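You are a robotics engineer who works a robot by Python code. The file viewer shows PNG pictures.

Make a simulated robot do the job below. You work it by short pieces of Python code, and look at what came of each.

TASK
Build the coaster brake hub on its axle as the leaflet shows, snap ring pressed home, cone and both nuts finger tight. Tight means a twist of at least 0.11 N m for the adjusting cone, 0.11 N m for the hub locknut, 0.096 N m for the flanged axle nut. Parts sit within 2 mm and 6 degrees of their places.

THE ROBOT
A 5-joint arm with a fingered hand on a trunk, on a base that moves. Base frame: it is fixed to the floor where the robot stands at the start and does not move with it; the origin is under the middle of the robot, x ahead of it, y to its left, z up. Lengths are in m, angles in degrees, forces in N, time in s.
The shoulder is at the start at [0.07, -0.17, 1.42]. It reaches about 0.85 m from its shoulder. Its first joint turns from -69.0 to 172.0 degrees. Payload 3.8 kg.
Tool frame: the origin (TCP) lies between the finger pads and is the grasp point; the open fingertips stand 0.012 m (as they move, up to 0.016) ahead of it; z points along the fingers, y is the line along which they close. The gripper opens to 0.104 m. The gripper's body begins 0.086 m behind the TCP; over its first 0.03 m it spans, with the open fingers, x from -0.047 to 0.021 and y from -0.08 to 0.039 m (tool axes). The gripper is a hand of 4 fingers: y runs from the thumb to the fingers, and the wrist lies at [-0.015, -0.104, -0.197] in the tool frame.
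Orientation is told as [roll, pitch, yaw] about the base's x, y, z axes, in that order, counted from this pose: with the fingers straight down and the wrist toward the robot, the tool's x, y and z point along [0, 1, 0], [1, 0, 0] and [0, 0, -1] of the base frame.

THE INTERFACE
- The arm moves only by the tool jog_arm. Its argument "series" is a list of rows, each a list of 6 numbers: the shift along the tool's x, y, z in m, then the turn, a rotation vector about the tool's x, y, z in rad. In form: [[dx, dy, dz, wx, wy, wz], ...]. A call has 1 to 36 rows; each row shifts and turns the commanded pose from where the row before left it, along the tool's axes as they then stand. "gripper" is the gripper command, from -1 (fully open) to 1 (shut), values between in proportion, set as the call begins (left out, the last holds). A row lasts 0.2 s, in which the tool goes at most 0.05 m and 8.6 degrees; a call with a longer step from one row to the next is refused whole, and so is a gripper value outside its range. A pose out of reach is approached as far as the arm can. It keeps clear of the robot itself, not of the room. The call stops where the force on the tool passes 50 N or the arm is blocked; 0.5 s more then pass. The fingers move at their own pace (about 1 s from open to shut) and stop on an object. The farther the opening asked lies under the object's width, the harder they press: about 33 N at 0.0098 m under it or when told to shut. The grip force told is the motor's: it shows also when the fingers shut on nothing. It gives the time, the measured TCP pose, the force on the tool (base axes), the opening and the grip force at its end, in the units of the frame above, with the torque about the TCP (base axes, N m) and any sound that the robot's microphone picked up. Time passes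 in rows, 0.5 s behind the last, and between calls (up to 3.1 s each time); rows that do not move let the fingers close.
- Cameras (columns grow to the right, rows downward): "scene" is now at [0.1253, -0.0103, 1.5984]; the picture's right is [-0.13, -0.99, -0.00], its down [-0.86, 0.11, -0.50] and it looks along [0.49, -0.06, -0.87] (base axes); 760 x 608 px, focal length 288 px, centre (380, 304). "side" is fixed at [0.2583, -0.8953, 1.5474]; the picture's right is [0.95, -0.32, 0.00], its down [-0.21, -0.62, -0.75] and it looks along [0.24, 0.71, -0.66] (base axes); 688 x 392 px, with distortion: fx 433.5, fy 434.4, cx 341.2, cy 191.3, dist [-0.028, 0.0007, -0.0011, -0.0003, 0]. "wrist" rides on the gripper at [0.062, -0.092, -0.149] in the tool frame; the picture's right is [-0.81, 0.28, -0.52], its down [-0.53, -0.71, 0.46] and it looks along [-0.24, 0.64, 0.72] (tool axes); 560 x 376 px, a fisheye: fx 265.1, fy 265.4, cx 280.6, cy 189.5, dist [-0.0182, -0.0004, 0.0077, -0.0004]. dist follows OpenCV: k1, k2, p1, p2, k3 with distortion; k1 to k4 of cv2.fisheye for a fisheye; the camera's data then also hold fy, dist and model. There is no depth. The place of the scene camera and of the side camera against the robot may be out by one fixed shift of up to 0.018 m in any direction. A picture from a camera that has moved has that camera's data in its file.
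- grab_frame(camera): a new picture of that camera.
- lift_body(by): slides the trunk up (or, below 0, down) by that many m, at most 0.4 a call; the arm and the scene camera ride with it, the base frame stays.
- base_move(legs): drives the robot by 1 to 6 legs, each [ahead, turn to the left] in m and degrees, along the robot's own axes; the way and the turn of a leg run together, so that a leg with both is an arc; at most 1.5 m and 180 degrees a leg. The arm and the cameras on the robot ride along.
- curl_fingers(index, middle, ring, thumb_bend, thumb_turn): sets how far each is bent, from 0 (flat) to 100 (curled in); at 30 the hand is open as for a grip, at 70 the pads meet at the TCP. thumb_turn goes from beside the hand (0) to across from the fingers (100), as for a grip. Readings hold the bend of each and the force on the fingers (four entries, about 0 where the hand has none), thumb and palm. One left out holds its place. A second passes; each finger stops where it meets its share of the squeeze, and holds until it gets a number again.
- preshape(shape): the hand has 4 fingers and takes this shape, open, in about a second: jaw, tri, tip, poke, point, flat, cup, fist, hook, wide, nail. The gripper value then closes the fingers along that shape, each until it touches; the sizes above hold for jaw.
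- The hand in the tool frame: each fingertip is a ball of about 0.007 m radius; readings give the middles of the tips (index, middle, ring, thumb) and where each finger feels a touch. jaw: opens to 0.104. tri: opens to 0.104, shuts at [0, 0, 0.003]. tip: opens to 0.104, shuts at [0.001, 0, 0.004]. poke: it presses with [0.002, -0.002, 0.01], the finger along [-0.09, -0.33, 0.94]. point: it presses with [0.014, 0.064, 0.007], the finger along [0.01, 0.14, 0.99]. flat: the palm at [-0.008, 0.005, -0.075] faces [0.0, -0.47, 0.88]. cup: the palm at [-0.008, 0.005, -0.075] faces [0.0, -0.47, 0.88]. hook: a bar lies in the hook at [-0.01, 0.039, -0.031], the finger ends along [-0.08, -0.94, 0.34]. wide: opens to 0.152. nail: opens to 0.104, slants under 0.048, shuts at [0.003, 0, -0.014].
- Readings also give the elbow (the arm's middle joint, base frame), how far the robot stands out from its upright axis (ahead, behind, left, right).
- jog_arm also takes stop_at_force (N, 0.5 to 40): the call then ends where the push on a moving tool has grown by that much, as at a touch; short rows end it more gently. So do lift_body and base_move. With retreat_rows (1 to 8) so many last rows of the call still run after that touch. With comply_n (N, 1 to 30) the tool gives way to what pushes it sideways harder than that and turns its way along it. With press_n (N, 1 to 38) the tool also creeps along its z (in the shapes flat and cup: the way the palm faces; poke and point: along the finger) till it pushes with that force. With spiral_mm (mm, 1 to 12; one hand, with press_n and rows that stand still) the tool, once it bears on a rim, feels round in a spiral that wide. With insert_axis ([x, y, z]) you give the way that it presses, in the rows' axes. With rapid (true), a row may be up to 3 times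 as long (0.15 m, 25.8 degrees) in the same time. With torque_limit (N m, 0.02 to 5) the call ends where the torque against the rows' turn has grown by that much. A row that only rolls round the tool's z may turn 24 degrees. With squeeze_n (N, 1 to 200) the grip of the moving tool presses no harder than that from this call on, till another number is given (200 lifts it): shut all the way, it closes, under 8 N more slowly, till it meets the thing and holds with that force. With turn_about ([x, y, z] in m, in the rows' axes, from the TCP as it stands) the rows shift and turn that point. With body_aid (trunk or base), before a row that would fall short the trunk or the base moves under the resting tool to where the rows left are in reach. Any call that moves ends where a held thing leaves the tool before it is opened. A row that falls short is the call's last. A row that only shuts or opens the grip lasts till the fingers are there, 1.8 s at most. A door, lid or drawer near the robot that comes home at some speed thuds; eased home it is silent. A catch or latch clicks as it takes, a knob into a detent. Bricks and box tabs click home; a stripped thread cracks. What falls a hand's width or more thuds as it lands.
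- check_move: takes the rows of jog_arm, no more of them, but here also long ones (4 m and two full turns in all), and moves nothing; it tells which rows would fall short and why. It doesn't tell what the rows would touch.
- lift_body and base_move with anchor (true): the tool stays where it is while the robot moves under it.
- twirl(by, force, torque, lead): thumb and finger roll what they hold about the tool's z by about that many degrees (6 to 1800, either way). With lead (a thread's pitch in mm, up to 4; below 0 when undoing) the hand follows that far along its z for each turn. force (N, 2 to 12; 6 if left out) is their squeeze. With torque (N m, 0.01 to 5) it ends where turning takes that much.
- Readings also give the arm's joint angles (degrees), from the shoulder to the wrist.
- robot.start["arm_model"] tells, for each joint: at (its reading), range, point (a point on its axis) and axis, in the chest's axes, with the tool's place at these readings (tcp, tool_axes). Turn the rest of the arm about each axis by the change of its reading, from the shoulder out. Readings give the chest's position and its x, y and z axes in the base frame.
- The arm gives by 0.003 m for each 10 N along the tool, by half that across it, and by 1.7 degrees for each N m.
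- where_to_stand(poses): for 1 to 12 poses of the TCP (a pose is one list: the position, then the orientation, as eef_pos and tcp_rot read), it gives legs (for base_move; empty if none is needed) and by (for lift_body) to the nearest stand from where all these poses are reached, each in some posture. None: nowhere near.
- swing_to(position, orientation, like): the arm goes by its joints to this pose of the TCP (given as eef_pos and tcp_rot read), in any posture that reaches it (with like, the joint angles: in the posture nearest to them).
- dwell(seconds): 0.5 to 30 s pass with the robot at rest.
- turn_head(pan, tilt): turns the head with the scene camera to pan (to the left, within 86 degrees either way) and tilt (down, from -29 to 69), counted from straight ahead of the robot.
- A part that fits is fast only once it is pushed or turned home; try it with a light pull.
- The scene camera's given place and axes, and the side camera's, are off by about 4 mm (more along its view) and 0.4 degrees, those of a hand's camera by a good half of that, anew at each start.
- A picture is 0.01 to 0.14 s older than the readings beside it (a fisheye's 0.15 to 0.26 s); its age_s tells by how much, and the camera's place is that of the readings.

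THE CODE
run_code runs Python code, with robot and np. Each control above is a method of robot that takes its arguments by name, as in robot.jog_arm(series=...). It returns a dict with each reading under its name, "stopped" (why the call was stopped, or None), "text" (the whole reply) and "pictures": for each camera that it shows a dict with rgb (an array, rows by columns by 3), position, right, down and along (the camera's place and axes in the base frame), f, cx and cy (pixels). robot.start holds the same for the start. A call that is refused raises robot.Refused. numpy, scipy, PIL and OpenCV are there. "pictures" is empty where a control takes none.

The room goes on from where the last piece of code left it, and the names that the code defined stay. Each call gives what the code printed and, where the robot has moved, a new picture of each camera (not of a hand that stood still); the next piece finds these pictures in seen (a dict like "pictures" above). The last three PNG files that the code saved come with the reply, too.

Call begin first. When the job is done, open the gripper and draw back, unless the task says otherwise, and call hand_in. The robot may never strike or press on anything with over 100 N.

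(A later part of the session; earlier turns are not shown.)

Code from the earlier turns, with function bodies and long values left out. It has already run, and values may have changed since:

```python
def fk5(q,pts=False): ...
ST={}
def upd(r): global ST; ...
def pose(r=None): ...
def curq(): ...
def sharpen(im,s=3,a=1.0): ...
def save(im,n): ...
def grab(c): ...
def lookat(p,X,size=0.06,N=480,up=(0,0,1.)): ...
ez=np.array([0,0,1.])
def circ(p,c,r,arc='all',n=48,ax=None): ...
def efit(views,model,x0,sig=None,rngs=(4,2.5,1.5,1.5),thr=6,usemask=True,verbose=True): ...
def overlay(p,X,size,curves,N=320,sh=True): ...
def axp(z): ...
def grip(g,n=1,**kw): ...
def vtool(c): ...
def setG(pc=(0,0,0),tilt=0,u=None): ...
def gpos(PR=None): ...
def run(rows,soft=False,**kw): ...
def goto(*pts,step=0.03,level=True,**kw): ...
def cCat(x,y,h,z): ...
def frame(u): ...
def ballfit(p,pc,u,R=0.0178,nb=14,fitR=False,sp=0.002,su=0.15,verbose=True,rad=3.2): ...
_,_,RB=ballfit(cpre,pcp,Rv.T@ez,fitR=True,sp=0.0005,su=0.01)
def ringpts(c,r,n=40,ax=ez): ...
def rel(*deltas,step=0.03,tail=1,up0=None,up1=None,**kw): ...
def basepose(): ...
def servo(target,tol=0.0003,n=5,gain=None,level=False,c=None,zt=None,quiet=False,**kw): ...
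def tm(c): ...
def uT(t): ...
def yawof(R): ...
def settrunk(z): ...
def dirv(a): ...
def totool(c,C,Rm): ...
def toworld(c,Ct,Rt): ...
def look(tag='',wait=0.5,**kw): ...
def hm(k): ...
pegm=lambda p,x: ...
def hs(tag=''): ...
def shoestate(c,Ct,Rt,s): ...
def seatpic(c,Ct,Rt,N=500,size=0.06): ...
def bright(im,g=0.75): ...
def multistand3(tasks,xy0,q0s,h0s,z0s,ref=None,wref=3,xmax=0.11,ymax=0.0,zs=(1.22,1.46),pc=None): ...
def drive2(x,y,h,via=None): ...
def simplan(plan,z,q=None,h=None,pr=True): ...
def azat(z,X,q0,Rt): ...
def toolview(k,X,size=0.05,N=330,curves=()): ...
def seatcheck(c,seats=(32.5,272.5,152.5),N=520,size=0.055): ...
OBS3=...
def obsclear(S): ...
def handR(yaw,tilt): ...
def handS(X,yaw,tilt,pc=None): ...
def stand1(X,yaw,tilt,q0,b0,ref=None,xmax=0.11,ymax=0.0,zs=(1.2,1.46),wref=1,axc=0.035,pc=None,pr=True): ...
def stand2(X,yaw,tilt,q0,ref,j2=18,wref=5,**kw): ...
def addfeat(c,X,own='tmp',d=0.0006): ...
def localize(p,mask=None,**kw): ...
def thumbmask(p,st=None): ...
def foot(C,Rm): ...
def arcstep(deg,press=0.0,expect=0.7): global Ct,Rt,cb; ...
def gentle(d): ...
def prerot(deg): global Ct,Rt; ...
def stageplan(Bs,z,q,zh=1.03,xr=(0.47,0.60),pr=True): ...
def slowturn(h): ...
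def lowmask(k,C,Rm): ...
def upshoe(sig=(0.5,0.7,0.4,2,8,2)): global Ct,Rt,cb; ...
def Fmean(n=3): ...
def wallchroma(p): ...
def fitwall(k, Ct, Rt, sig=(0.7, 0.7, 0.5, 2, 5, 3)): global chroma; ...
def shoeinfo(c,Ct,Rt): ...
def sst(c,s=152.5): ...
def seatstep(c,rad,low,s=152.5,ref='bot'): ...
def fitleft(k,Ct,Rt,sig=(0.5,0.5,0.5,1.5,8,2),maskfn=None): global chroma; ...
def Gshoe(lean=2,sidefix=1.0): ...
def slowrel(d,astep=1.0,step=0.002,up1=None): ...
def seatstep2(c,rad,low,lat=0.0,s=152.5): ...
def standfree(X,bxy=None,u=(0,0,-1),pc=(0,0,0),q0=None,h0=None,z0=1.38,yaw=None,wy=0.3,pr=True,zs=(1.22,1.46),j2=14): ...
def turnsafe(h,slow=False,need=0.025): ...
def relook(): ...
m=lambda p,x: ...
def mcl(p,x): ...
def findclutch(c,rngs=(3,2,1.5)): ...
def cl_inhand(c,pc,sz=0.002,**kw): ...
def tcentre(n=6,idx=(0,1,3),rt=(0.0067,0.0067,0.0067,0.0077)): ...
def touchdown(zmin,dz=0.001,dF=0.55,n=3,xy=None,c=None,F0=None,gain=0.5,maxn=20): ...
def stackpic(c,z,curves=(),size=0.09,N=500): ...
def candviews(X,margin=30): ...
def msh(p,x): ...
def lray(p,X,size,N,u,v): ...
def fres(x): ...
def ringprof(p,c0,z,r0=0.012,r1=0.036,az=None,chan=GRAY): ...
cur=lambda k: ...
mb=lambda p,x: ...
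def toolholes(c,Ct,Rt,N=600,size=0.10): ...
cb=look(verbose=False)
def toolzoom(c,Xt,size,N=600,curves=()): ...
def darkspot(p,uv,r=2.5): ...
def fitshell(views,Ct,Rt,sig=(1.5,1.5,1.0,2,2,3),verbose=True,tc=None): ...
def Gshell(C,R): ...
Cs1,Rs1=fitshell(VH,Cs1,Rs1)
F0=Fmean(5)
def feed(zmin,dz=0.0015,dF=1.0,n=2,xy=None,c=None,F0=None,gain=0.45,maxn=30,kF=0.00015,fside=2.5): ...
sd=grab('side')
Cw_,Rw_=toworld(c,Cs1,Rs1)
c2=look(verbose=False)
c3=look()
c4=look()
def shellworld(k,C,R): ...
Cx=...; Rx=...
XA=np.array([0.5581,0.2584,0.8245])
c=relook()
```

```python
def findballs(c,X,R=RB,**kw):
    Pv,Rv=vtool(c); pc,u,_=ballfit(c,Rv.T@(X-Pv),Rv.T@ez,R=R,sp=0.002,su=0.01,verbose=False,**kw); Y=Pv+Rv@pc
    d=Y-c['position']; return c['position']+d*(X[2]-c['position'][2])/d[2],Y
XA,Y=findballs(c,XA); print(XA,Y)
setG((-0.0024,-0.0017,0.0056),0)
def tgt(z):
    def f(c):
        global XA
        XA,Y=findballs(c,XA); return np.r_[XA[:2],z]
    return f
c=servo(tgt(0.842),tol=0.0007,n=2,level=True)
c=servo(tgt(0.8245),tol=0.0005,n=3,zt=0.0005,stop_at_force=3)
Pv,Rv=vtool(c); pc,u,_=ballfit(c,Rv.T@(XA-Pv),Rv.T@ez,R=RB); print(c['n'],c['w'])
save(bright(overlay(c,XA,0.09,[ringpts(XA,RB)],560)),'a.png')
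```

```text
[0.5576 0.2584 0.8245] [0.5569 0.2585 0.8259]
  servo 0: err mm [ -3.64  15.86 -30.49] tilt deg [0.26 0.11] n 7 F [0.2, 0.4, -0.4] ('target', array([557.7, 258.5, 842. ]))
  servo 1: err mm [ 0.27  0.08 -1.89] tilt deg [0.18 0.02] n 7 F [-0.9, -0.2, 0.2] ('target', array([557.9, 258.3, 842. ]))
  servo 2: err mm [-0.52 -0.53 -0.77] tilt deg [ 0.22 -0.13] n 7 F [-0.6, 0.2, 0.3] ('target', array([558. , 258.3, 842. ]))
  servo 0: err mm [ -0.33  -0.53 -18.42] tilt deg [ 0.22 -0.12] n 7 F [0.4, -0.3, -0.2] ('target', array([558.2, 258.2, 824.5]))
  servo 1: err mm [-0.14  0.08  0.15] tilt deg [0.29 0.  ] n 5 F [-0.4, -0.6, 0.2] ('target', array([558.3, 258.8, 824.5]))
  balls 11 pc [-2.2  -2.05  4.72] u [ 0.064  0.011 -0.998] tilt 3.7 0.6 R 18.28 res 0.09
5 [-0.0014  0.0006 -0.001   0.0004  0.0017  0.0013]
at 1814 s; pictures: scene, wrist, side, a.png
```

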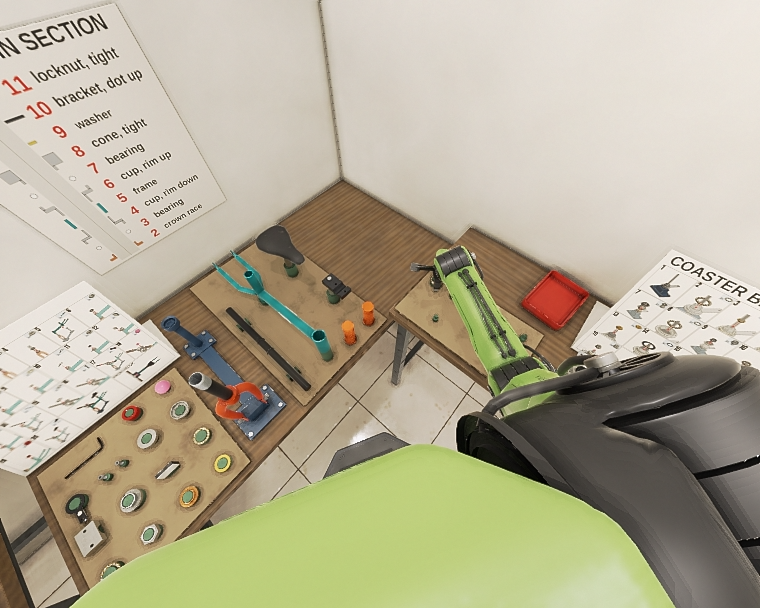

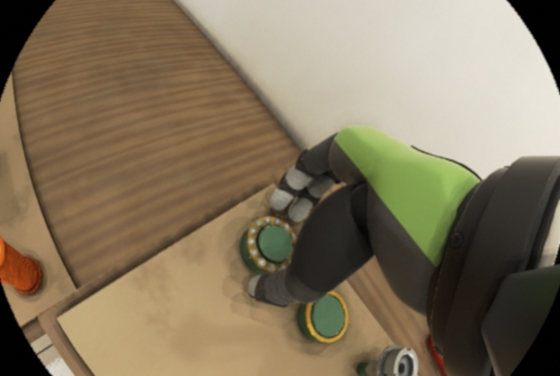

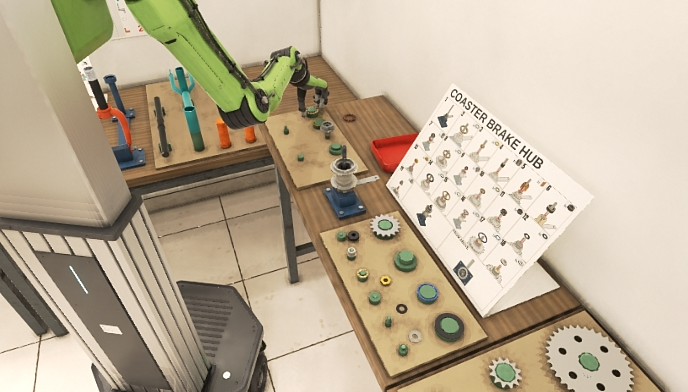

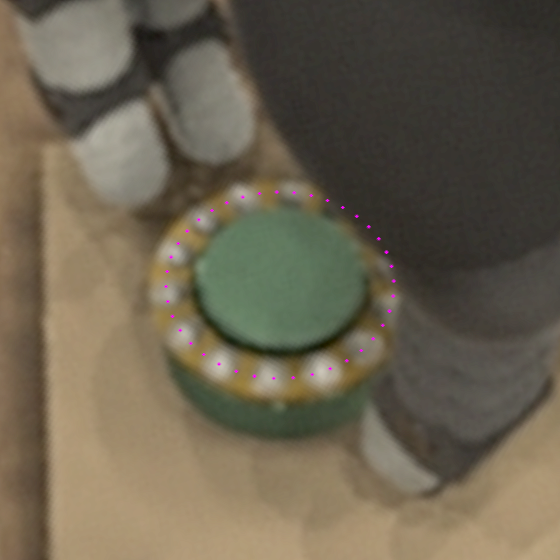

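```python
grip(0.12,1); grip(0.5,4,squeeze_n=10); hs(); tcentre(2); print(ST['touch'])
ca=look(verbose=False); pa,ua,_=ballfit(ca,pc,np.array([0,0,-1.]),R=RB)
rel([0,0,0.003],step=0.001); hs()
rel([0,0,0.015],step=0.003); hs(); tcentre(2); print(ST['touch'])
cb=look(verbose=False); pb,ub,_=ballfit(cb,pa,np.array([0,0,-1.]),R=RB)
save(np.hstack([toolzoom(k,pa,0.07,500) for k in (ca,cb)]),'a.png')
```

```text
open 0.0345 ff 4.9 8.7 touch [[7.2, 19.7, 4.0], [-1.7, -21.5, 4.2]] q [  9.  21.  80. -60.  36.]
  touch centre (visual frame), r [-2.3  -1.57  5.18 21.01] tips [-0.31 -1.92  4.13 25.95] ff [4.9, 4.2, 0.1, 0.0, 8.8, 0.1]
[[0.0064, 0.0205, 0.0043], [-0.0071, 0.02, 0.0037], None, [-0.0013, -0.0208, 0.0038]]
  balls 7 pc [-1.64 -2.45  3.28] u [ 0.041  0.019 -0.999] tilt 2.4 1.1 R 18.28 res 0.07
 open 0.0342 ff 4.5 7.3 touch [[6.7, 18.7, 4.2], [-0.1, -19.4, 5.8]] q [  9.  21.  81. -60.  36.]
STOPPED stopped in row 4: the held thing left the tool; the commanded pose is now the measured one None
time:1820.2 | stopped:stopped in row 4: the held thing left the tool; the commanded pose is now the measured one | eef_pos:[0.5593, 0.2607, 0.8393] | tcp_rot:[-0.2, 0.2, 29.4] | ft_force:[0.5, 0.5, 0.4] | ft_torque:[-0.02, -0.01, 0.0] | opening:0.0232 | grip_force:0.1
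Traceback (most recent call last):
  File "code270", line 5, in <module>
    rel([0,0,0.015],step=0.003); hs(); tcentre(2); print(ST['touch'])
    ~~~^^^^^^^^^^^^^^^^^^^^^^^^
  File "code40", line 5, in rel
    return run(grows(deltas,step,up0,up1)+[[0]*6]*tail,**kw)
  File "code29", line 32, in run
    if not soft: brief(r); raise Halt()
                           ^^^^^^^^^^^^
Halt
at 1820 s; pictures: scene, wrist, side
```

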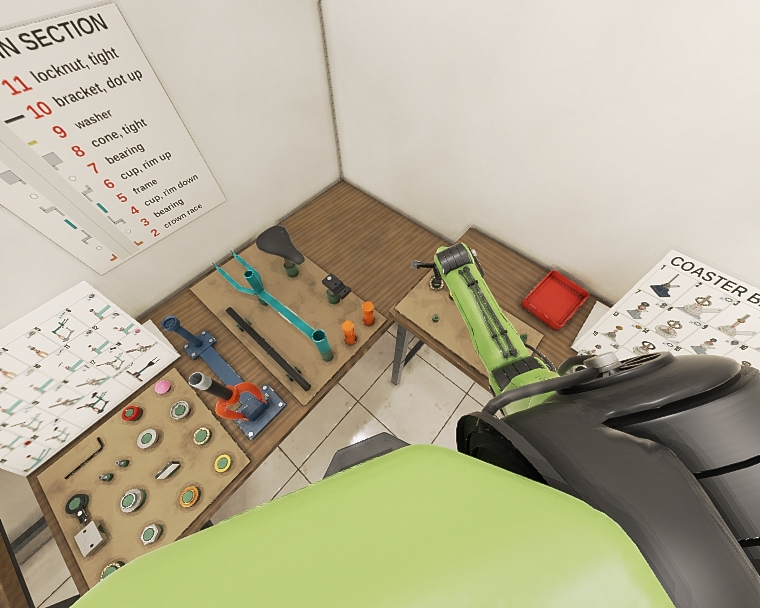

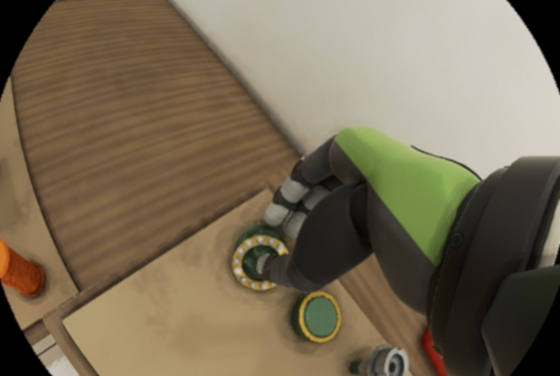

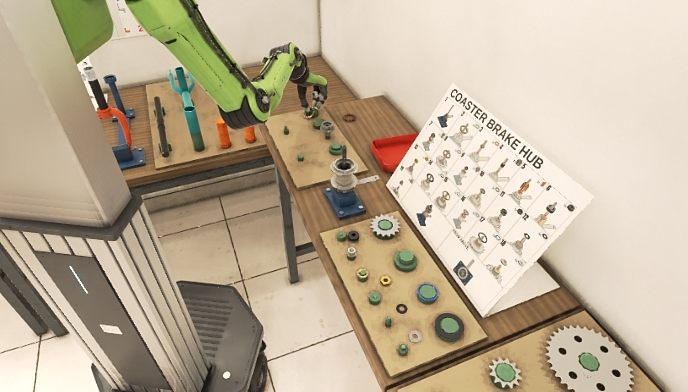

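```python
cs=look(verbose=False)
rel([0,0,0.025],step=0.01); grip(-0.05); rel([0.005,-0.02,0.0]); c=look()
rel([-0.04,-0.05,-0.005]); c2=look()
sd=grab('side'); sc=grab('scene')
save(np.vstack([np.hstack([bright(sharpen(lookat(k,XA,0.09,450),2)) for k in (cs,c,c2)]),np.hstack([bright(sharpen(lookat(k,XA,0.12,450),2)) for k in (sd,sc)]+[toolzoom(ca,pa,0.07,450)])]),'a.png')
```

```text
loc n=5+4 med=0.51 w=[-1.3  1.3 -0.5  1.3  1.2 -0. ] sdTCP=[0.17 0.29 0.49]
 loc n=7+0 med=0.30 w=[-1.3 -0.5  0.1 -0.4  1.   0.2] sdTCP=[0.24 0.21 0.42]
at 1825 s; pictures: scene, wrist, side, a.png
```

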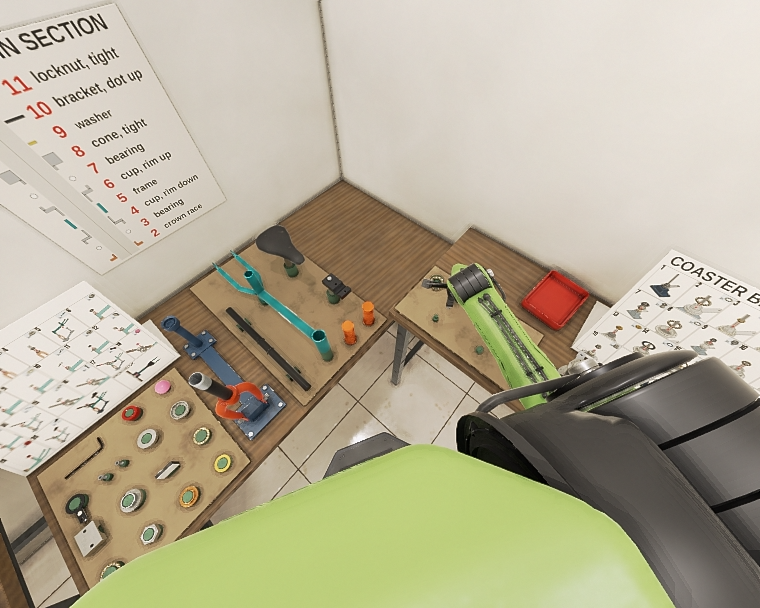

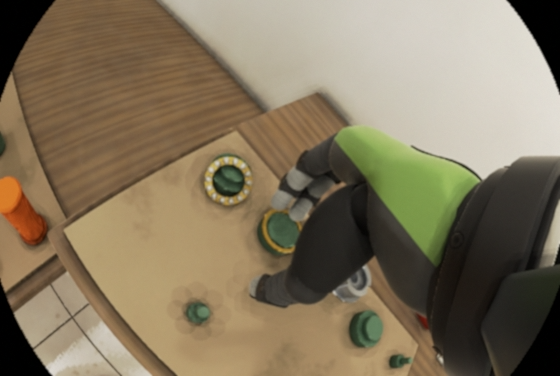

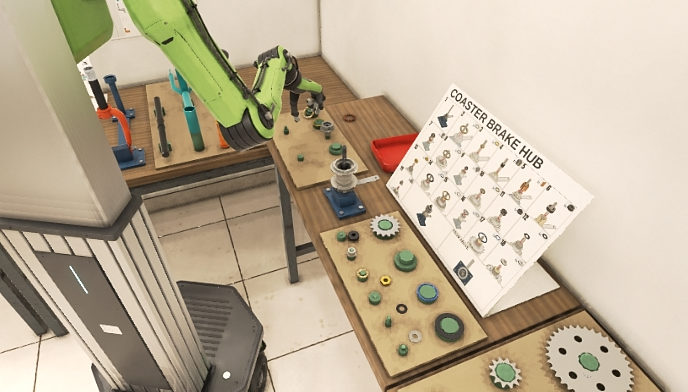

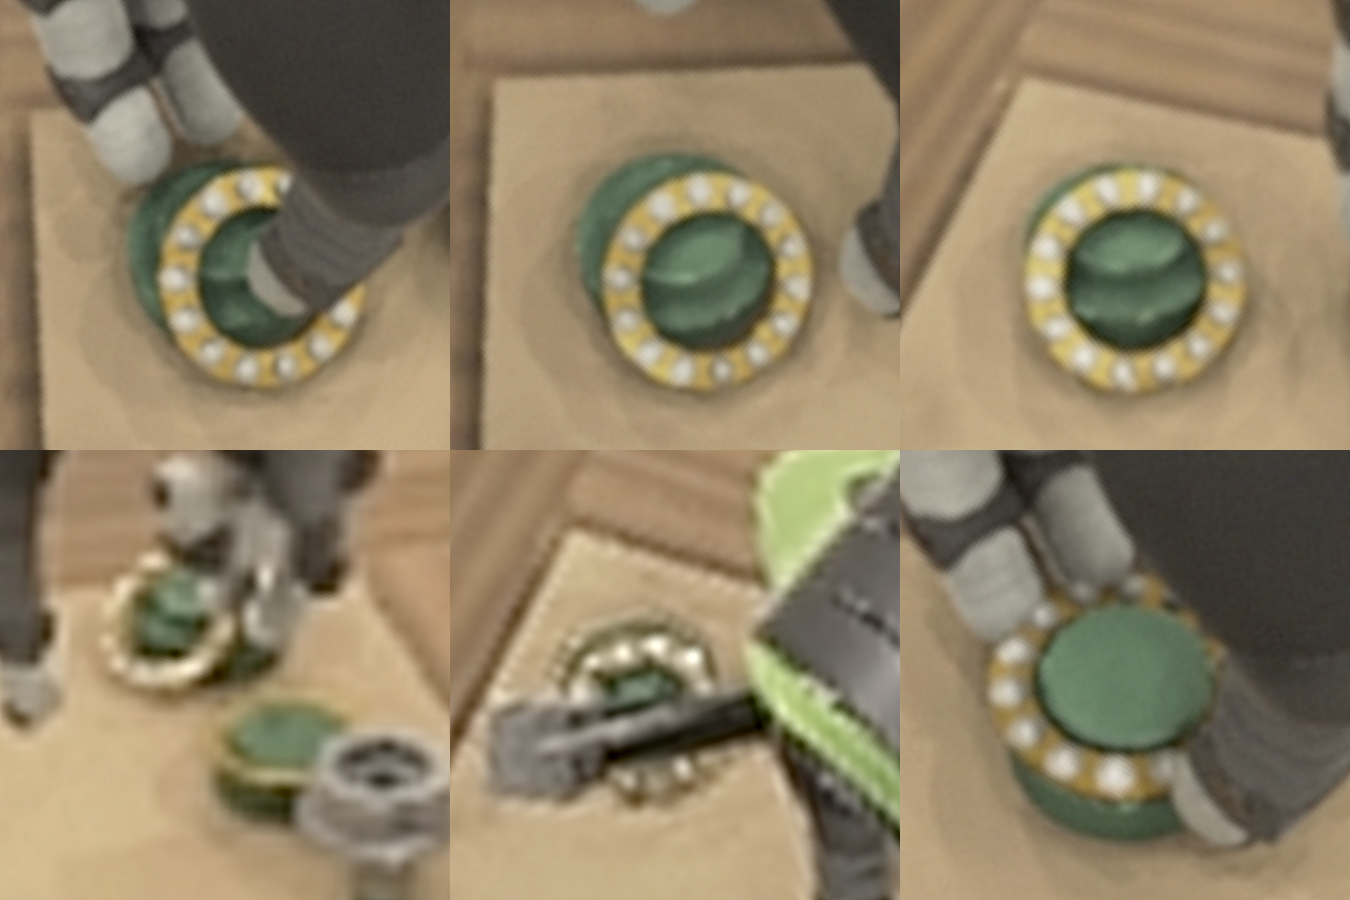

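```python
def ringfit(views,C,n,R=RB,rngs=(4,2.5,1.5),ro=0.0210,ri=0.0150,verbose=True):
    n=np.array(n,float); n/=np.linalg.norm(n); e1,e2=frame(n)
    def PU(x): u=n+x[3]*100*e1+x[4]*100*e2; return x[:3],u/np.linalg.norm(u)
    m=lambda p,x:[(circ(p,PU(x)[0],x[5],'all',48,PU(x)[1]),np.array([-0.5,-0.5,1.])),(circ(p,PU(x)[0],x[6],'all',48,PU(x)[1]),np.array([1.,0,0]))]
    x=efit([tm(k) for k in views],m,[*C,0,0,ro,ri],sig=[.005,.005,.005,.003,.003,.0005,.0005],rngs=rngs,verbose=verbose); return PU(x)+(x[5:],)
r1=lray(c,XA,0.09,450,708-450,280); r2=lray(c2,XA,0.09,450,1135-900,280)
A=sum(np.eye(3)-np.outer(r,r) for r in (r1,r2)); b=sum((np.eye(3)-np.outer(r,r))@k['position'] for r,k in ((r1,c),(r2,c2))); C0=np.linalg.solve(A,b); print(C0)
Cb,nb_,rr=ringfit([c,c2,cs],C0,np.cos(np.radians(35))*ez+np.sin(np.radians(35))*dirv(215))
print(Cb,nb_,'tilt',np.degrees(np.arccos(nb_[2])),'az',np.degrees(np.arctan2(nb_[1],nb_[0]))%360)
save(np.hstack([bright(overlay(k,XA,0.09,[circ(k,Cb,r_,'all',48,nb_)[0] for r_ in rr],450)) for k in (cs,c,c2)]),'a.png')
```

```text
[0.5461 0.2522 0.8244]
  fit [545.25 252.02 825.32  -0.71   0.63  21.22  14.08] sd [0.11 0.03 0.19 0.04 0.12 0.06 0.05] n 216/288 med 0.16px
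[0.5452 0.252  0.8253] [-0.5394 -0.268   0.7982] tilt 37.038605503791 az 206.4223238178013
at 1825 s; pictures: a.png
```

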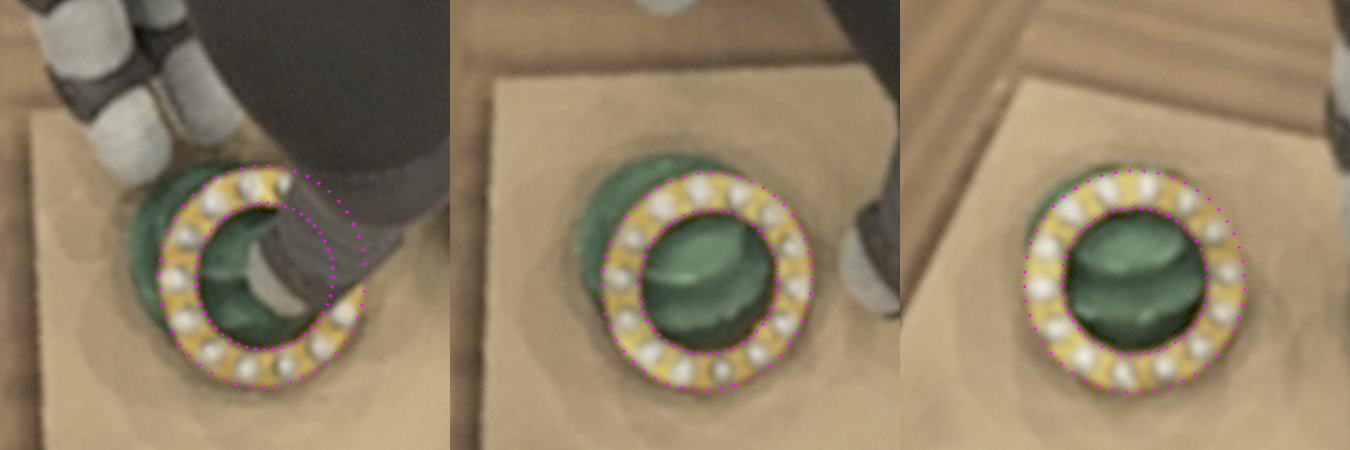

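```python
VOFF=np.array([-0.0023,-0.00185,0.0011])
def tipsV(n=3): return np.mean([upd(robot.dwell(seconds=0.5))['fingertips'] for i in range(n)],0)+VOFF
T_=tipsV(); print(T_)
pegA=np.array([0.5581,0.2584,0]); dl=dirv(206.4)
setG((T_[0]+T_[1])/2,0)
P0=np.r_[Cb[:2],0.8378]-0.0275*dl
c=servo(P0+[0,0,0.025],tol=0.001,n=1); c=servo(P0,tol=0.0006,n=2,c=c,stop_at_force=2); print(yawof(vtool(c)[1]))
ims=[]
for k in range(4):
    r=rel(0.005*dl+[0,0,-0.0003],step=0.0012,stop_at_force=2.5,soft=True); c=look(verbose=False); print(np.round(gpos(vtool(c))[0]*1000,1),ST['ft_force'],ST['finger forces'])
    ims.append(bright(sharpen(lookat(c,XA+0.02*dl,0.1,340),2)))
    if r['stopped']: break
save(np.hstack(ims),'a.png')
```

```text
[[ 0.0055  0.0317  0.0054]
 [-0.0112  0.0323  0.0052]
 [-0.0268 -0.0086 -0.055 ]
 [-0.002  -0.0367  0.0033]]
  servo 0: err mm [17.01 61.75  7.41] tilt deg [0.32 0.06] n 7 F [-0.2, -0.4, -0.4] 
  servo 1: err mm [-0.85  0.65  2.11] tilt deg [0.34 0.12] n 6 F [-0.9, 0.1, -0.1] 
  servo 0: err mm [ -0.85   0.65 -22.89] tilt deg [0.34 0.12] n 6 F [-0.9, 0.1, -0.1] 
  servo 1: err mm [-0.51  0.3  -0.52] tilt deg [0.3  0.21] n 6 F [0.2, -0.1, -0.5] 
30.205305226452275
[565.2 262.1 838.5] [0.4, 0.2, -0.4] [0.0, 0.0, 0.0, 0.0, 0.0, 0.1]
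[560.1 259.6 837.8] [-0.7, 0.2, -0.6] [0.1, 0.0, 0.0, 0.1, 0.0, 0.0]
[556.2 256.6 837.6] [0.0, -0.2, -0.9] [0.1, 0.0, 0.0, 0.1, 0.1, 0.0]
[552.1 255.2 836.9] [-0.4, -0.6, 0.3] [0.0, 0.0, 0.0, 0.1, 0.1, 0.0]
at 1839 s; pictures: scene, wrist, side, a.png
```

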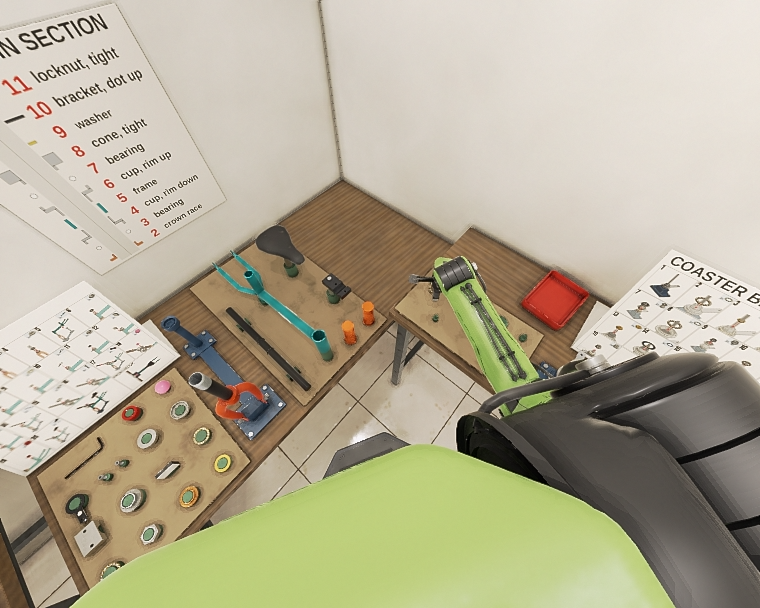

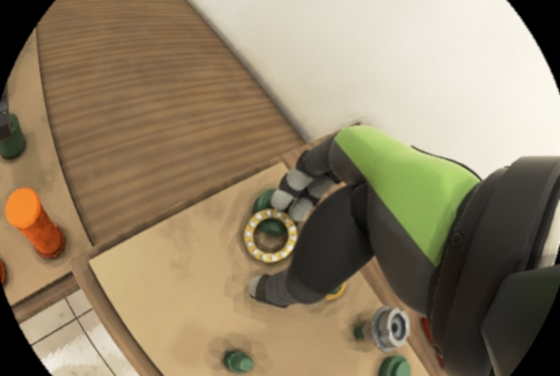

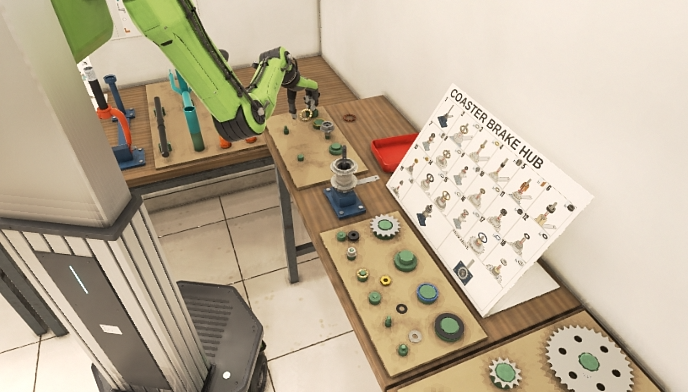

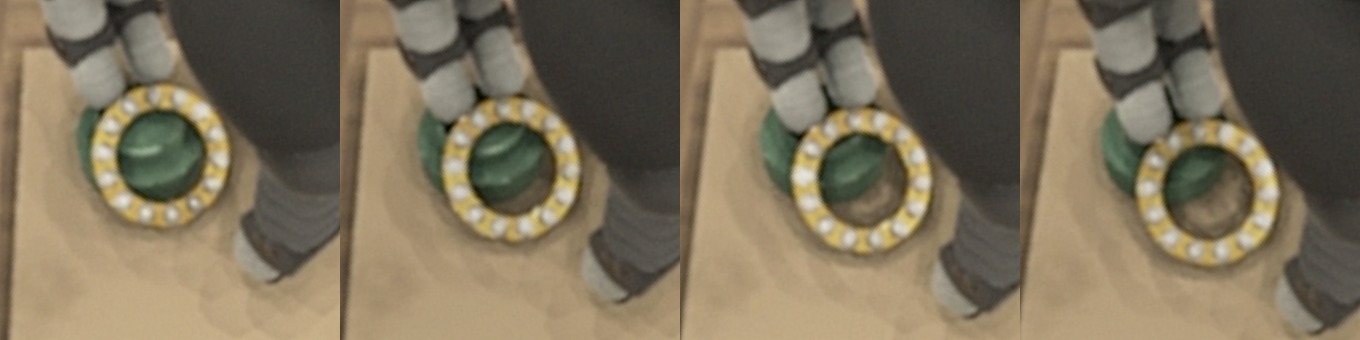

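```python
r=rel(0.009*dl,step=0.0012,stop_at_force=2.5,soft=True); c1=look(verbose=False); print(np.round(gpos(vtool(c1))[0]*1000,1),ST['ft_force'])
rel([0,0,0.02],-0.02*dl+[0,-0.01,0]); c=look(verbose=False)
save(np.hstack([bright(sharpen(lookat(k,XA+0.02*dl,0.1,500),2)) for k in (c1,c)]),'a.png')
```

```text
[544.3 251.  837.4] [0.2, -0.4, -0.8]
at 1843 s; pictures: scene, wrist, side, a.png
```

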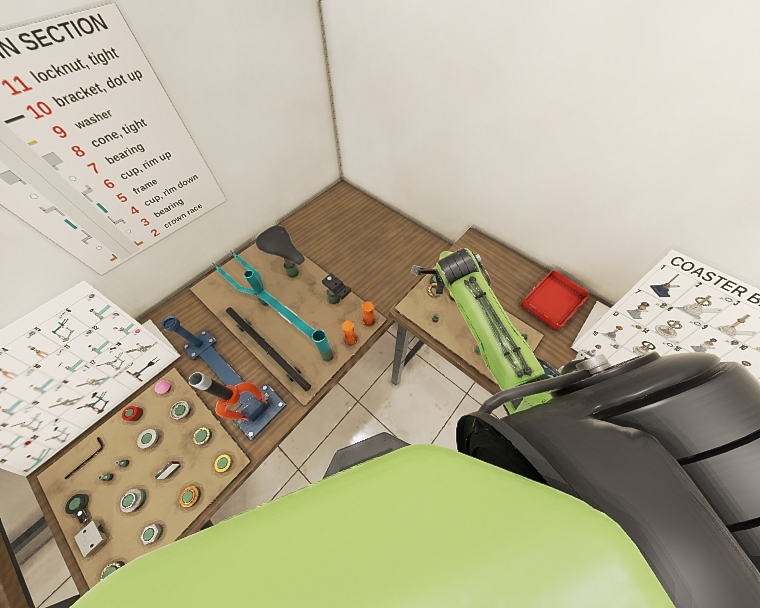

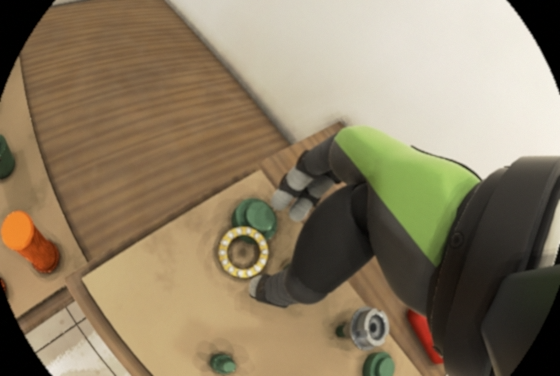

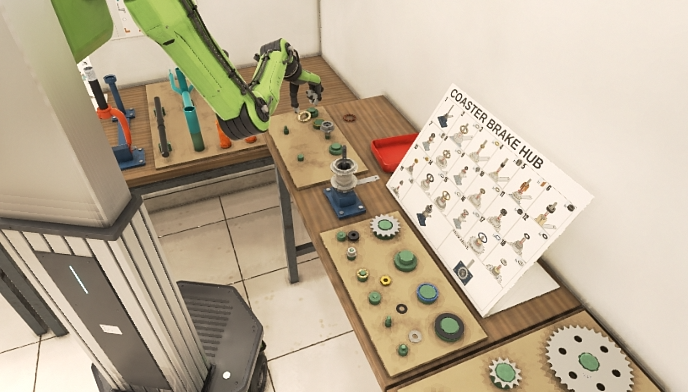

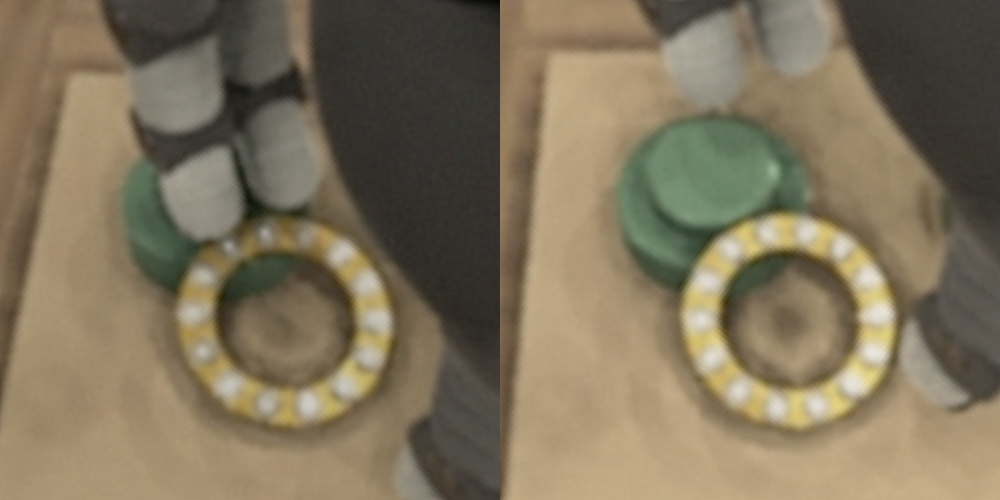

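```python
r1=lray(c1,XA+0.02*dl,0.1,500,287,322); C0=c1['position']+r1*(0.819-c1['position'][2])/r1[2]
Cb,nb_,rr=ringfit([c1,c],C0,np.cos(np.radians(19))*ez+np.sin(np.radians(19))*dl)
print(Cb,'tilt',np.degrees(np.arccos(nb_[2])),'az',np.degrees(np.arctan2(nb_[1],nb_[0]))%360,np.linalg.norm((Cb-pegA)[:2]))
grip(-0.8); T_=tipsV(); print(T_)
setG(T_[3],0)
P0=np.r_[Cb[:2],0.8195]+0.002*dl
c=servo(P0+[0,0,0.025],tol=0.001,n=1); c=servo(P0,tol=0.0007,n=2,c=c,stop_at_force=2); print(ST['finger forces'])
r=rel(0.040*dirv(208),step=0.003,stop_at_force=2.5,soft=True); c1=look(verbose=False); print(np.round(gpos(vtool(c1))[0]*1000,1),ST['ft_force'])
rel(-0.004*dl,[0,0,0.035]); setG((-0.0024,-0.0017,0.0056),0); goto((0.505,0.205,0.865)); c=look()
save(np.hstack([bright(sharpen(lookat(k,Cb+0.03*dl,0.1,500),2)) for k in (c1,c)]),'a.png')
```

```text
fit [527.18 241.56 820.7   -0.07  -0.42  21.33  14.21] sd [0.28 0.03 0.46 0.11 0.12 0.07 0.05] n 160/192 med 0.12px
[0.5272 0.2416 0.8207] tilt 20.47032502917359 az 212.16603877448955 0.03520504368762141
[[ 0.0063  0.0519  0.0052]
 [-0.0115  0.0519  0.0047]
 [-0.0268 -0.0086 -0.055 ]
 [-0.0018 -0.0563  0.004 ]]
  servo 0: err mm [ 42.08  31.64 -14.46] tilt deg [0.3  0.01] n 4 F [0.1, 0.4, -0.3] 
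  servo 1: err mm [-0.4   1.29 -0.35] tilt deg [0.16 0.17] n 5 F [0.1, -0.5, -0.1] 
  servo 0: err mm [ -0.4    1.29 -25.35] tilt deg [0.16 0.17] n 5 F [0.1, -0.5, -0.1] 
  servo 1: err mm [ 0.15  1.34 -0.38] tilt deg [0.32 0.1 ] n 4 F [1.5, -1.2, -0.1] 
  servo 2: err mm [-0.1   0.03 -1.43] tilt deg [0.5  0.09] n 5 F [-0.3, -0.2, -0.4] 
[0.0, 0.0, 0.1, 0.1, 0.0, 0.0]
[488.8 222.3 819.8] [0.2, 0.5, -0.5]
 loc n=7+0 med=0.27 w=[-0.4  0.4  0.3  0.6  0.4  0.2] sdTCP=[0.23 0.18 0.4 ]
at 1856 s; pictures: scene, wrist, side, a.png
```

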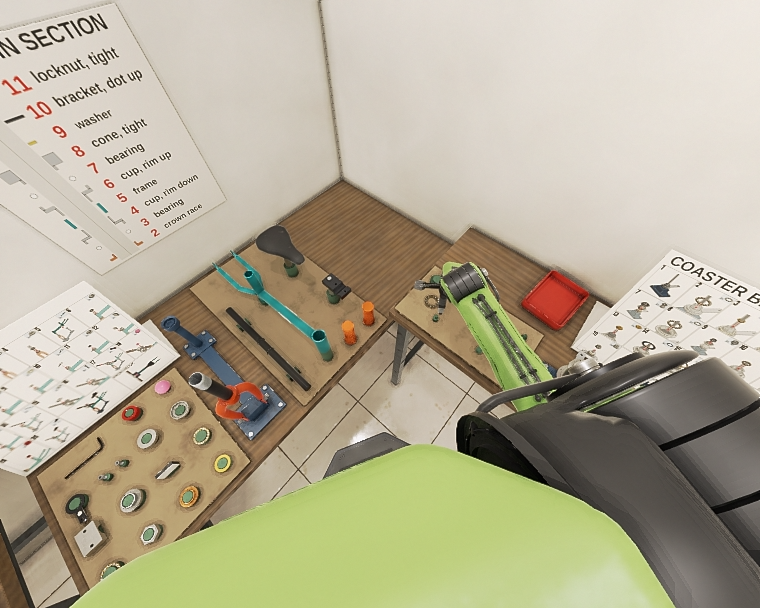

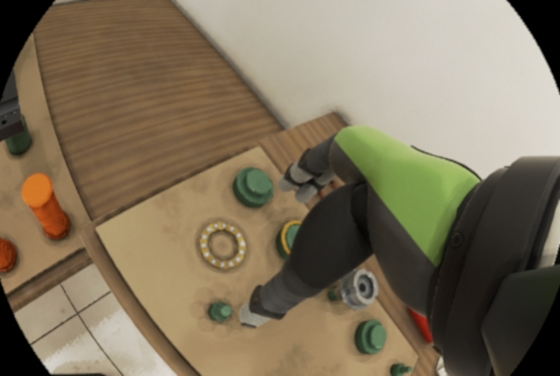

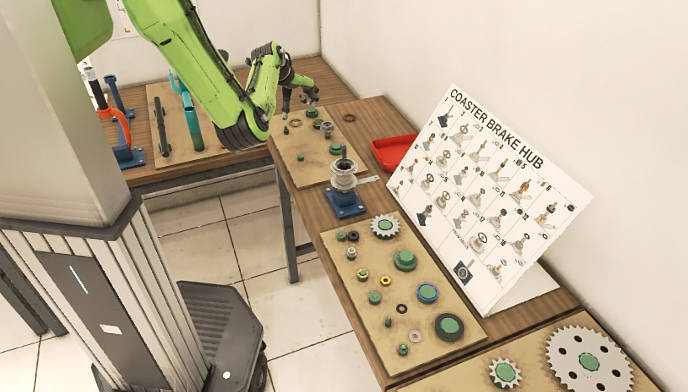

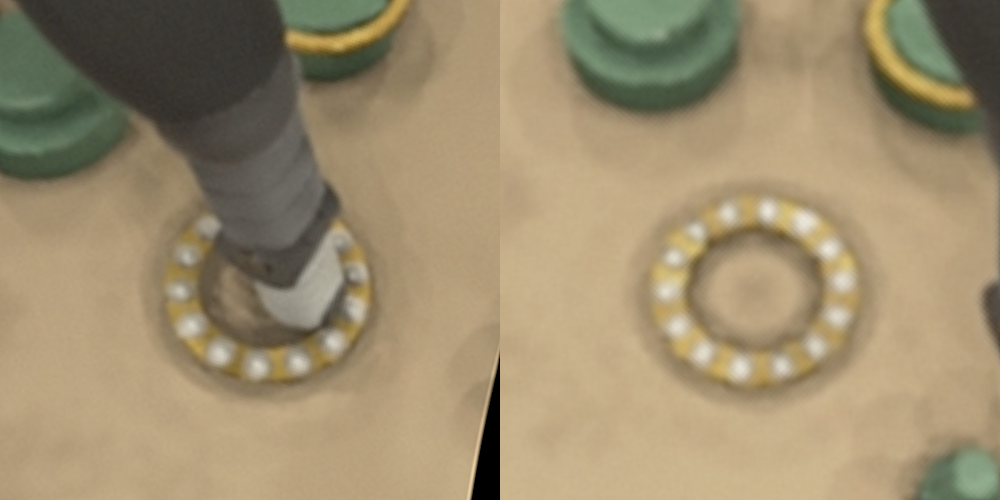

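```python
r1=lray(c,Cb+0.03*dl,0.1,500,255,290); C0=c['position']+r1*(0.8128-c['position'][2])/r1[2]
Cb,nb_,rr=ringfit([c1,c],C0,ez); print(Cb,nb_)
upd(robot.preshape(shape='nail')); grip(0.1,2,squeeze_n=5)
def fs(): print('open',ST['opening'],'bend',{k:ST[k] for k in ST if 'bend' in k or 'curl' in k},'tips',np.round(np.array(ST['fingertips'])*1000).tolist(),'ff',ST['finger forces'],ST.get('shape'))
fs(); grip(0.22,2); fs()
upd(robot.curl_fingers(middle=15,ring=15)); fs(); print(ST['text'][:1500])
c=look(verbose=False); save(c['rgb'],'a.png')
```

```text
fit [494.77 226.46 815.39  -0.22   0.22  20.99  14.4 ] sd [0.21 0.05 0.46 0.13 0.13 0.07 0.05] n 103/192 med 0.17px
[0.4948 0.2265 0.8154] [-0.0219  0.0217  0.9995]
open 0.0471 bend {'bend': [60.0, 93.0, 95.0, 39.0, 100.0]} tips [[2.0, 30.0, -13.0], [-10.0, -4.0, -48.0], [-25.0, -8.0, -56.0], [1.0, -30.0, -14.0]] ff [0.1, 0.0, 0.1, 0.0, 0.0, 0.1] nail
open 0.0413 bend {'bend': [64.0, 93.0, 95.0, 42.0, 100.0]} tips [[1.0, 29.0, -14.0], [-10.0, -4.0, -47.0], [-25.0, -8.0, -56.0], [0.0, -28.0, -15.0]] ff [0.0, 0.0, 0.0, 0.0, 0.1, 0.0] nail
open 0.0411 bend {'bend': [63.0, 90.0, 91.0, 43.0, 100.0]} tips [[1.0, 28.0, -14.0], [-10.0, -2.0, -42.0], [-27.0, -6.0, -49.0], [0.0, -28.0, -15.0]] ff [0.1, 0.0, 0.0, 0.0, 0.0, 0.1] fingers
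time: 1861.0
eef_pos: [0.5054, 0.2068, 0.8708]
tcp_rot: [0.0, -0.1, 29.2]
ft_force: [-0.3, -0.4, 0.3]
mean force: [0.02, 0.06, -0.19]
ft_torque: [-0.03, 0.03, 0.02]
opening: 0.0411
grip_force: 0.0
shape: fingers
bend: [63.0, 90.0, 91.0, 43.0, 100.0]
finger forces: [0.1, 0.0, 0.0, 0.0, 0.0, 0.1]
fingertips: [[0.001, 0.0284, -0.0136], [-0.0103, -0.002, -0.0423], [-0.0273, -0.0064, -0.0491], [0.0003, -0.0285, -0.0148]]
joint angles: [-4.4, 24.5, 0.0, 104.5, 0.0, -70.8, 43.2]
elbow: [0.3138, -0.1199, 1.0532]
trunk travel left (down, up): [-0.813, 0.127]
robot x, y, heading: [0.0, -0.0537, 64.2]
stands out: [0.515, 0.272, 0.309, 0.396]
chest position: [0.0007, -0.0542, 1.3615]
chest axes: [[0.4373, 0.8993, 0.0], [-0.8993, 0.4373, 0.0002], [0.0002, -0.0001, 1.0]]
head pan, tilt: [-20.1, 60.0]
at 1861 s; pictures: scene, wrist, side, a.png
```

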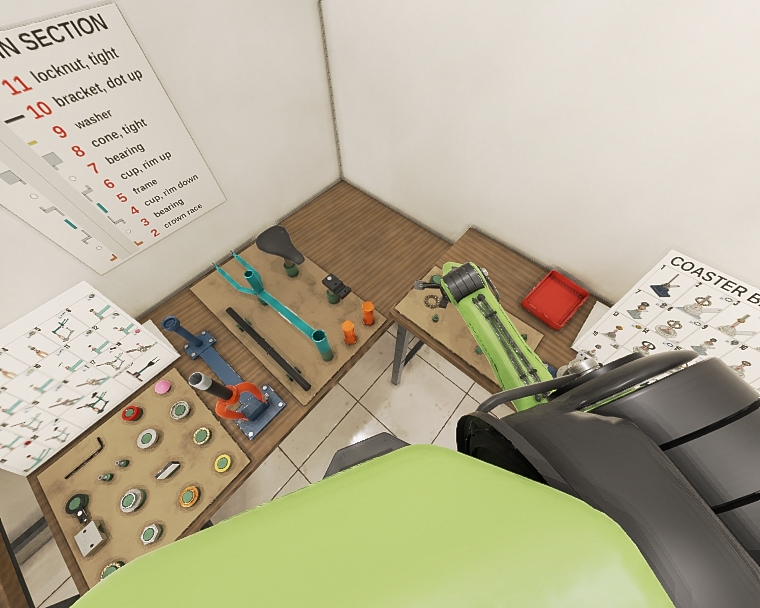

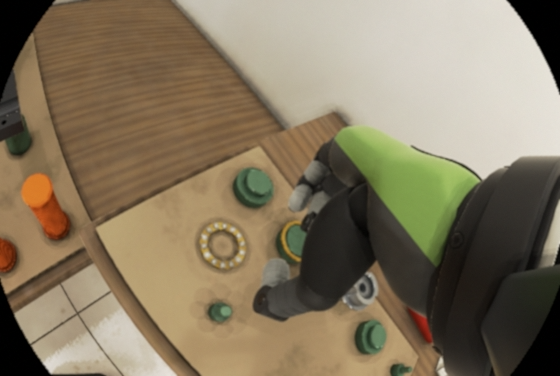

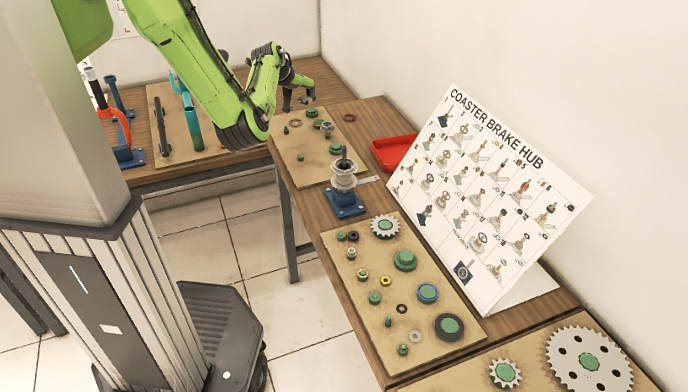

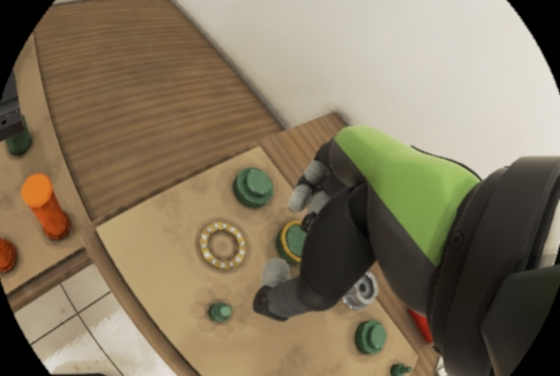

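```python
upd(robot.dwell(seconds=2)); fs()
run([[0]*6],squeeze_n=10); upd(robot.curl_fingers(middle=0,ring=0)); fs()
upd(robot.dwell(seconds=1)); fs()
upd(robot.curl_fingers(index=68,thumb_bend=47)); fs()
upd(robot.curl_fingers(index=72,thumb_bend=52)); fs()
c=look(verbose=False); sd=grab('side'); save(np.hstack([toolzoom(c,(0,0,-0.02),0.12,500),bright(sharpen(lookat(sd,pose()[0],0.25,500),2))]),'a.png')
```

```text
open 0.041 bend {'bend': [64.0, 82.0, 83.0, 43.0, 100.0]} tips [[1.0, 28.0, -14.0], [-9.0, 3.0, -29.0], [-27.0, -0.0, -34.0], [0.0, -28.0, -15.0]] ff [0.0, 0.0, 0.1, 0.0, 0.0, 0.0] fingers
open 0.0422 bend {'bend': [62.0, 72.0, 72.0, 43.0, 100.0]} tips [[2.0, 29.0, -12.0], [-10.0, 17.0, -13.0], [-27.0, 15.0, -18.0], [0.0, -28.0, -15.0]] ff [0.1, 0.0, 0.1, 0.0, 0.0, 0.1] fingers
open 0.0409 bend {'bend': [64.0, 58.0, 57.0, 43.0, 100.0]} tips [[2.0, 28.0, -13.0], [-11.0, 30.0, -7.0], [-28.0, 31.0, -12.0], [0.0, -28.0, -15.0]] ff [0.1, 0.0, 0.1, 0.0, 0.0, 0.0] fingers
open 0.0294 bend {'bend': [71.0, 36.0, 36.0, 50.0, 100.0]} tips [[7.0, 18.0, -8.0], [-10.0, 55.0, -5.0], [-29.0, 53.0, -11.0], [-6.0, -25.0, -6.0]] ff [0.1, 0.1, 0.0, 0.1, 0.0, 0.0] fingers
open 0.0259 bend {'bend': [73.0, 22.0, 27.0, 51.0, 100.0]} tips [[6.0, 7.0, -6.0], [-10.0, 73.0, -7.0], [-30.0, 66.0, -11.0], [-9.0, -30.0, 2.0]] ff [0.1, 0.0, 0.1, 0.1, 0.1, 0.0] fingers
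at 1870 s; pictures: scene, wrist, side, a.png
```

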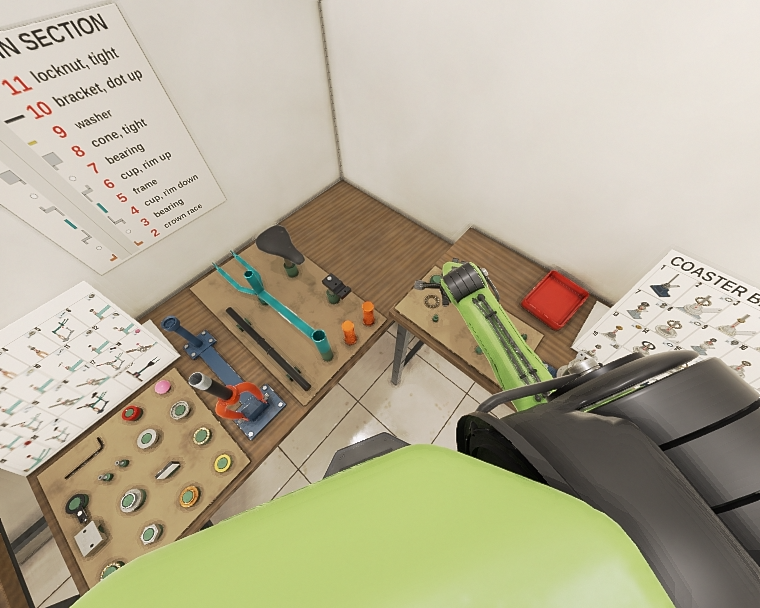

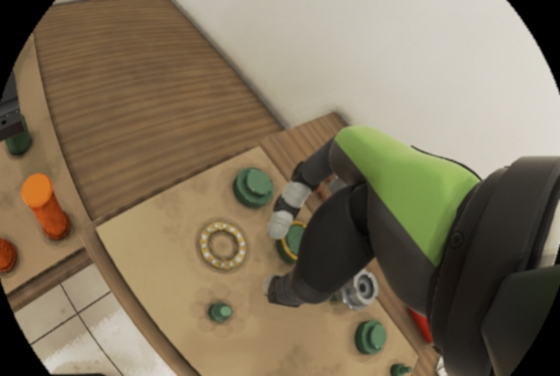

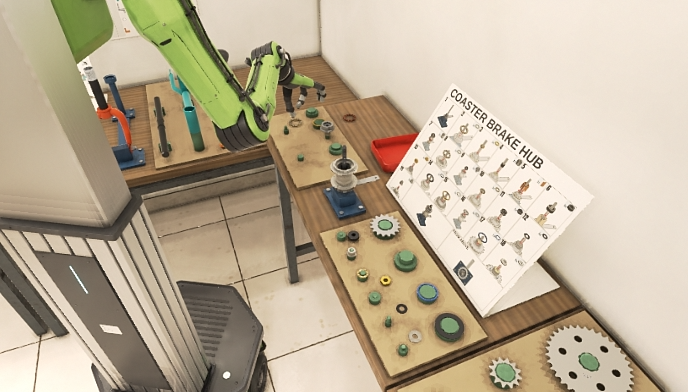

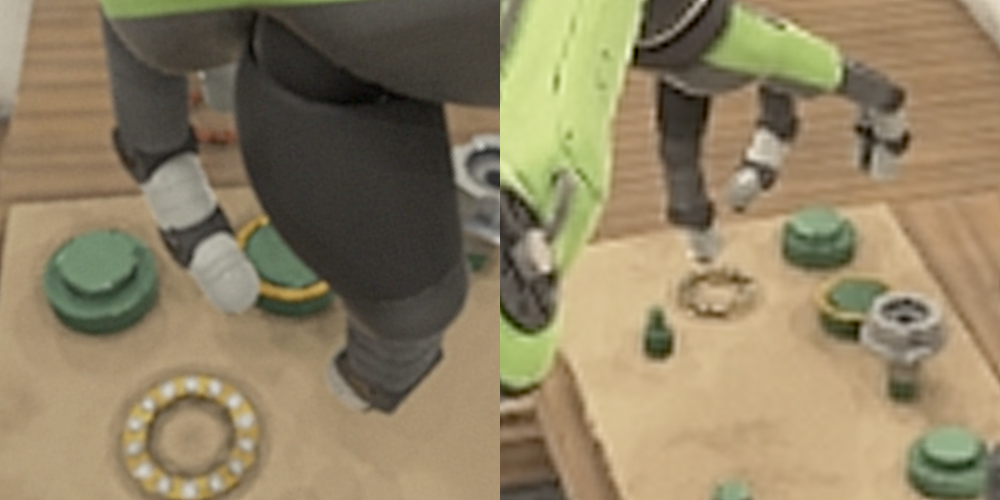

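```python
run([[0]*6],squeeze_n=15); upd(robot.preshape(shape='nail')); grip(0.1,2); fs()
NPw=np.array([-0.0018,-0.0018,-0.006])
XR=np.r_[Cb[:2],0.8125]
qa,ha,za=standfree(XR,u=uT(15),pc=NPw); qb,hb,zb=standfree(axp(0.92),u=uT(15),pc=NPw); standfree(axp(0.99),u=uT(15),pc=NPw)
cC=cCat(*basepose()[:2],ha,za); yw=yawof(cC[1]@fk5(qa)[1])
print({k:round(float(v),3) for k,v in obsclear(handS(XR,yw,15,NPw)).items() if v<0.04},OBS3['peg1'])
```

```text
open 0.0476 bend {'bend': [61.0, 93.0, 95.0, 39.0, 100.0]} tips [[1.0, 30.0, -14.0], [-9.0, -4.0, -47.0], [-24.0, -6.0, -56.0], [1.0, -31.0, -12.0]] ff [0.0, 0.0, 0.0, 0.0, 0.0, 0.0] nail
[0.495 0.226 0.812] cost 1.8 q [ -6.  21.  90. -50.  59.] h 65.3 z 1.367 yaw 20.5 cond 3.8 {'left': 0.038}
[ 0.523 -0.148  0.92 ] cost 1.3 q [ -5.  14. 111. -69.  46.] h 16.9 z 1.381 yaw -18.3 cond 3.3 {'axle': 0.007}
[ 0.523 -0.148  0.99 ] cost 1.3 q [ -1.  14. 119. -80.  46.] h 16.0 z 1.4 yaw -20.0 cond 3.3 {'axle': 0.024}
{'spacerP': 0.006, 'brgAP': 0.004, 'peg1': 0.016} [(0.456, 0.1785, 0.0083, 0.8, 0.8216), (0.456, 0.1785, 0.004, 0.8, 0.835)]
at 1873 s; pictures: scene, wrist, side
```

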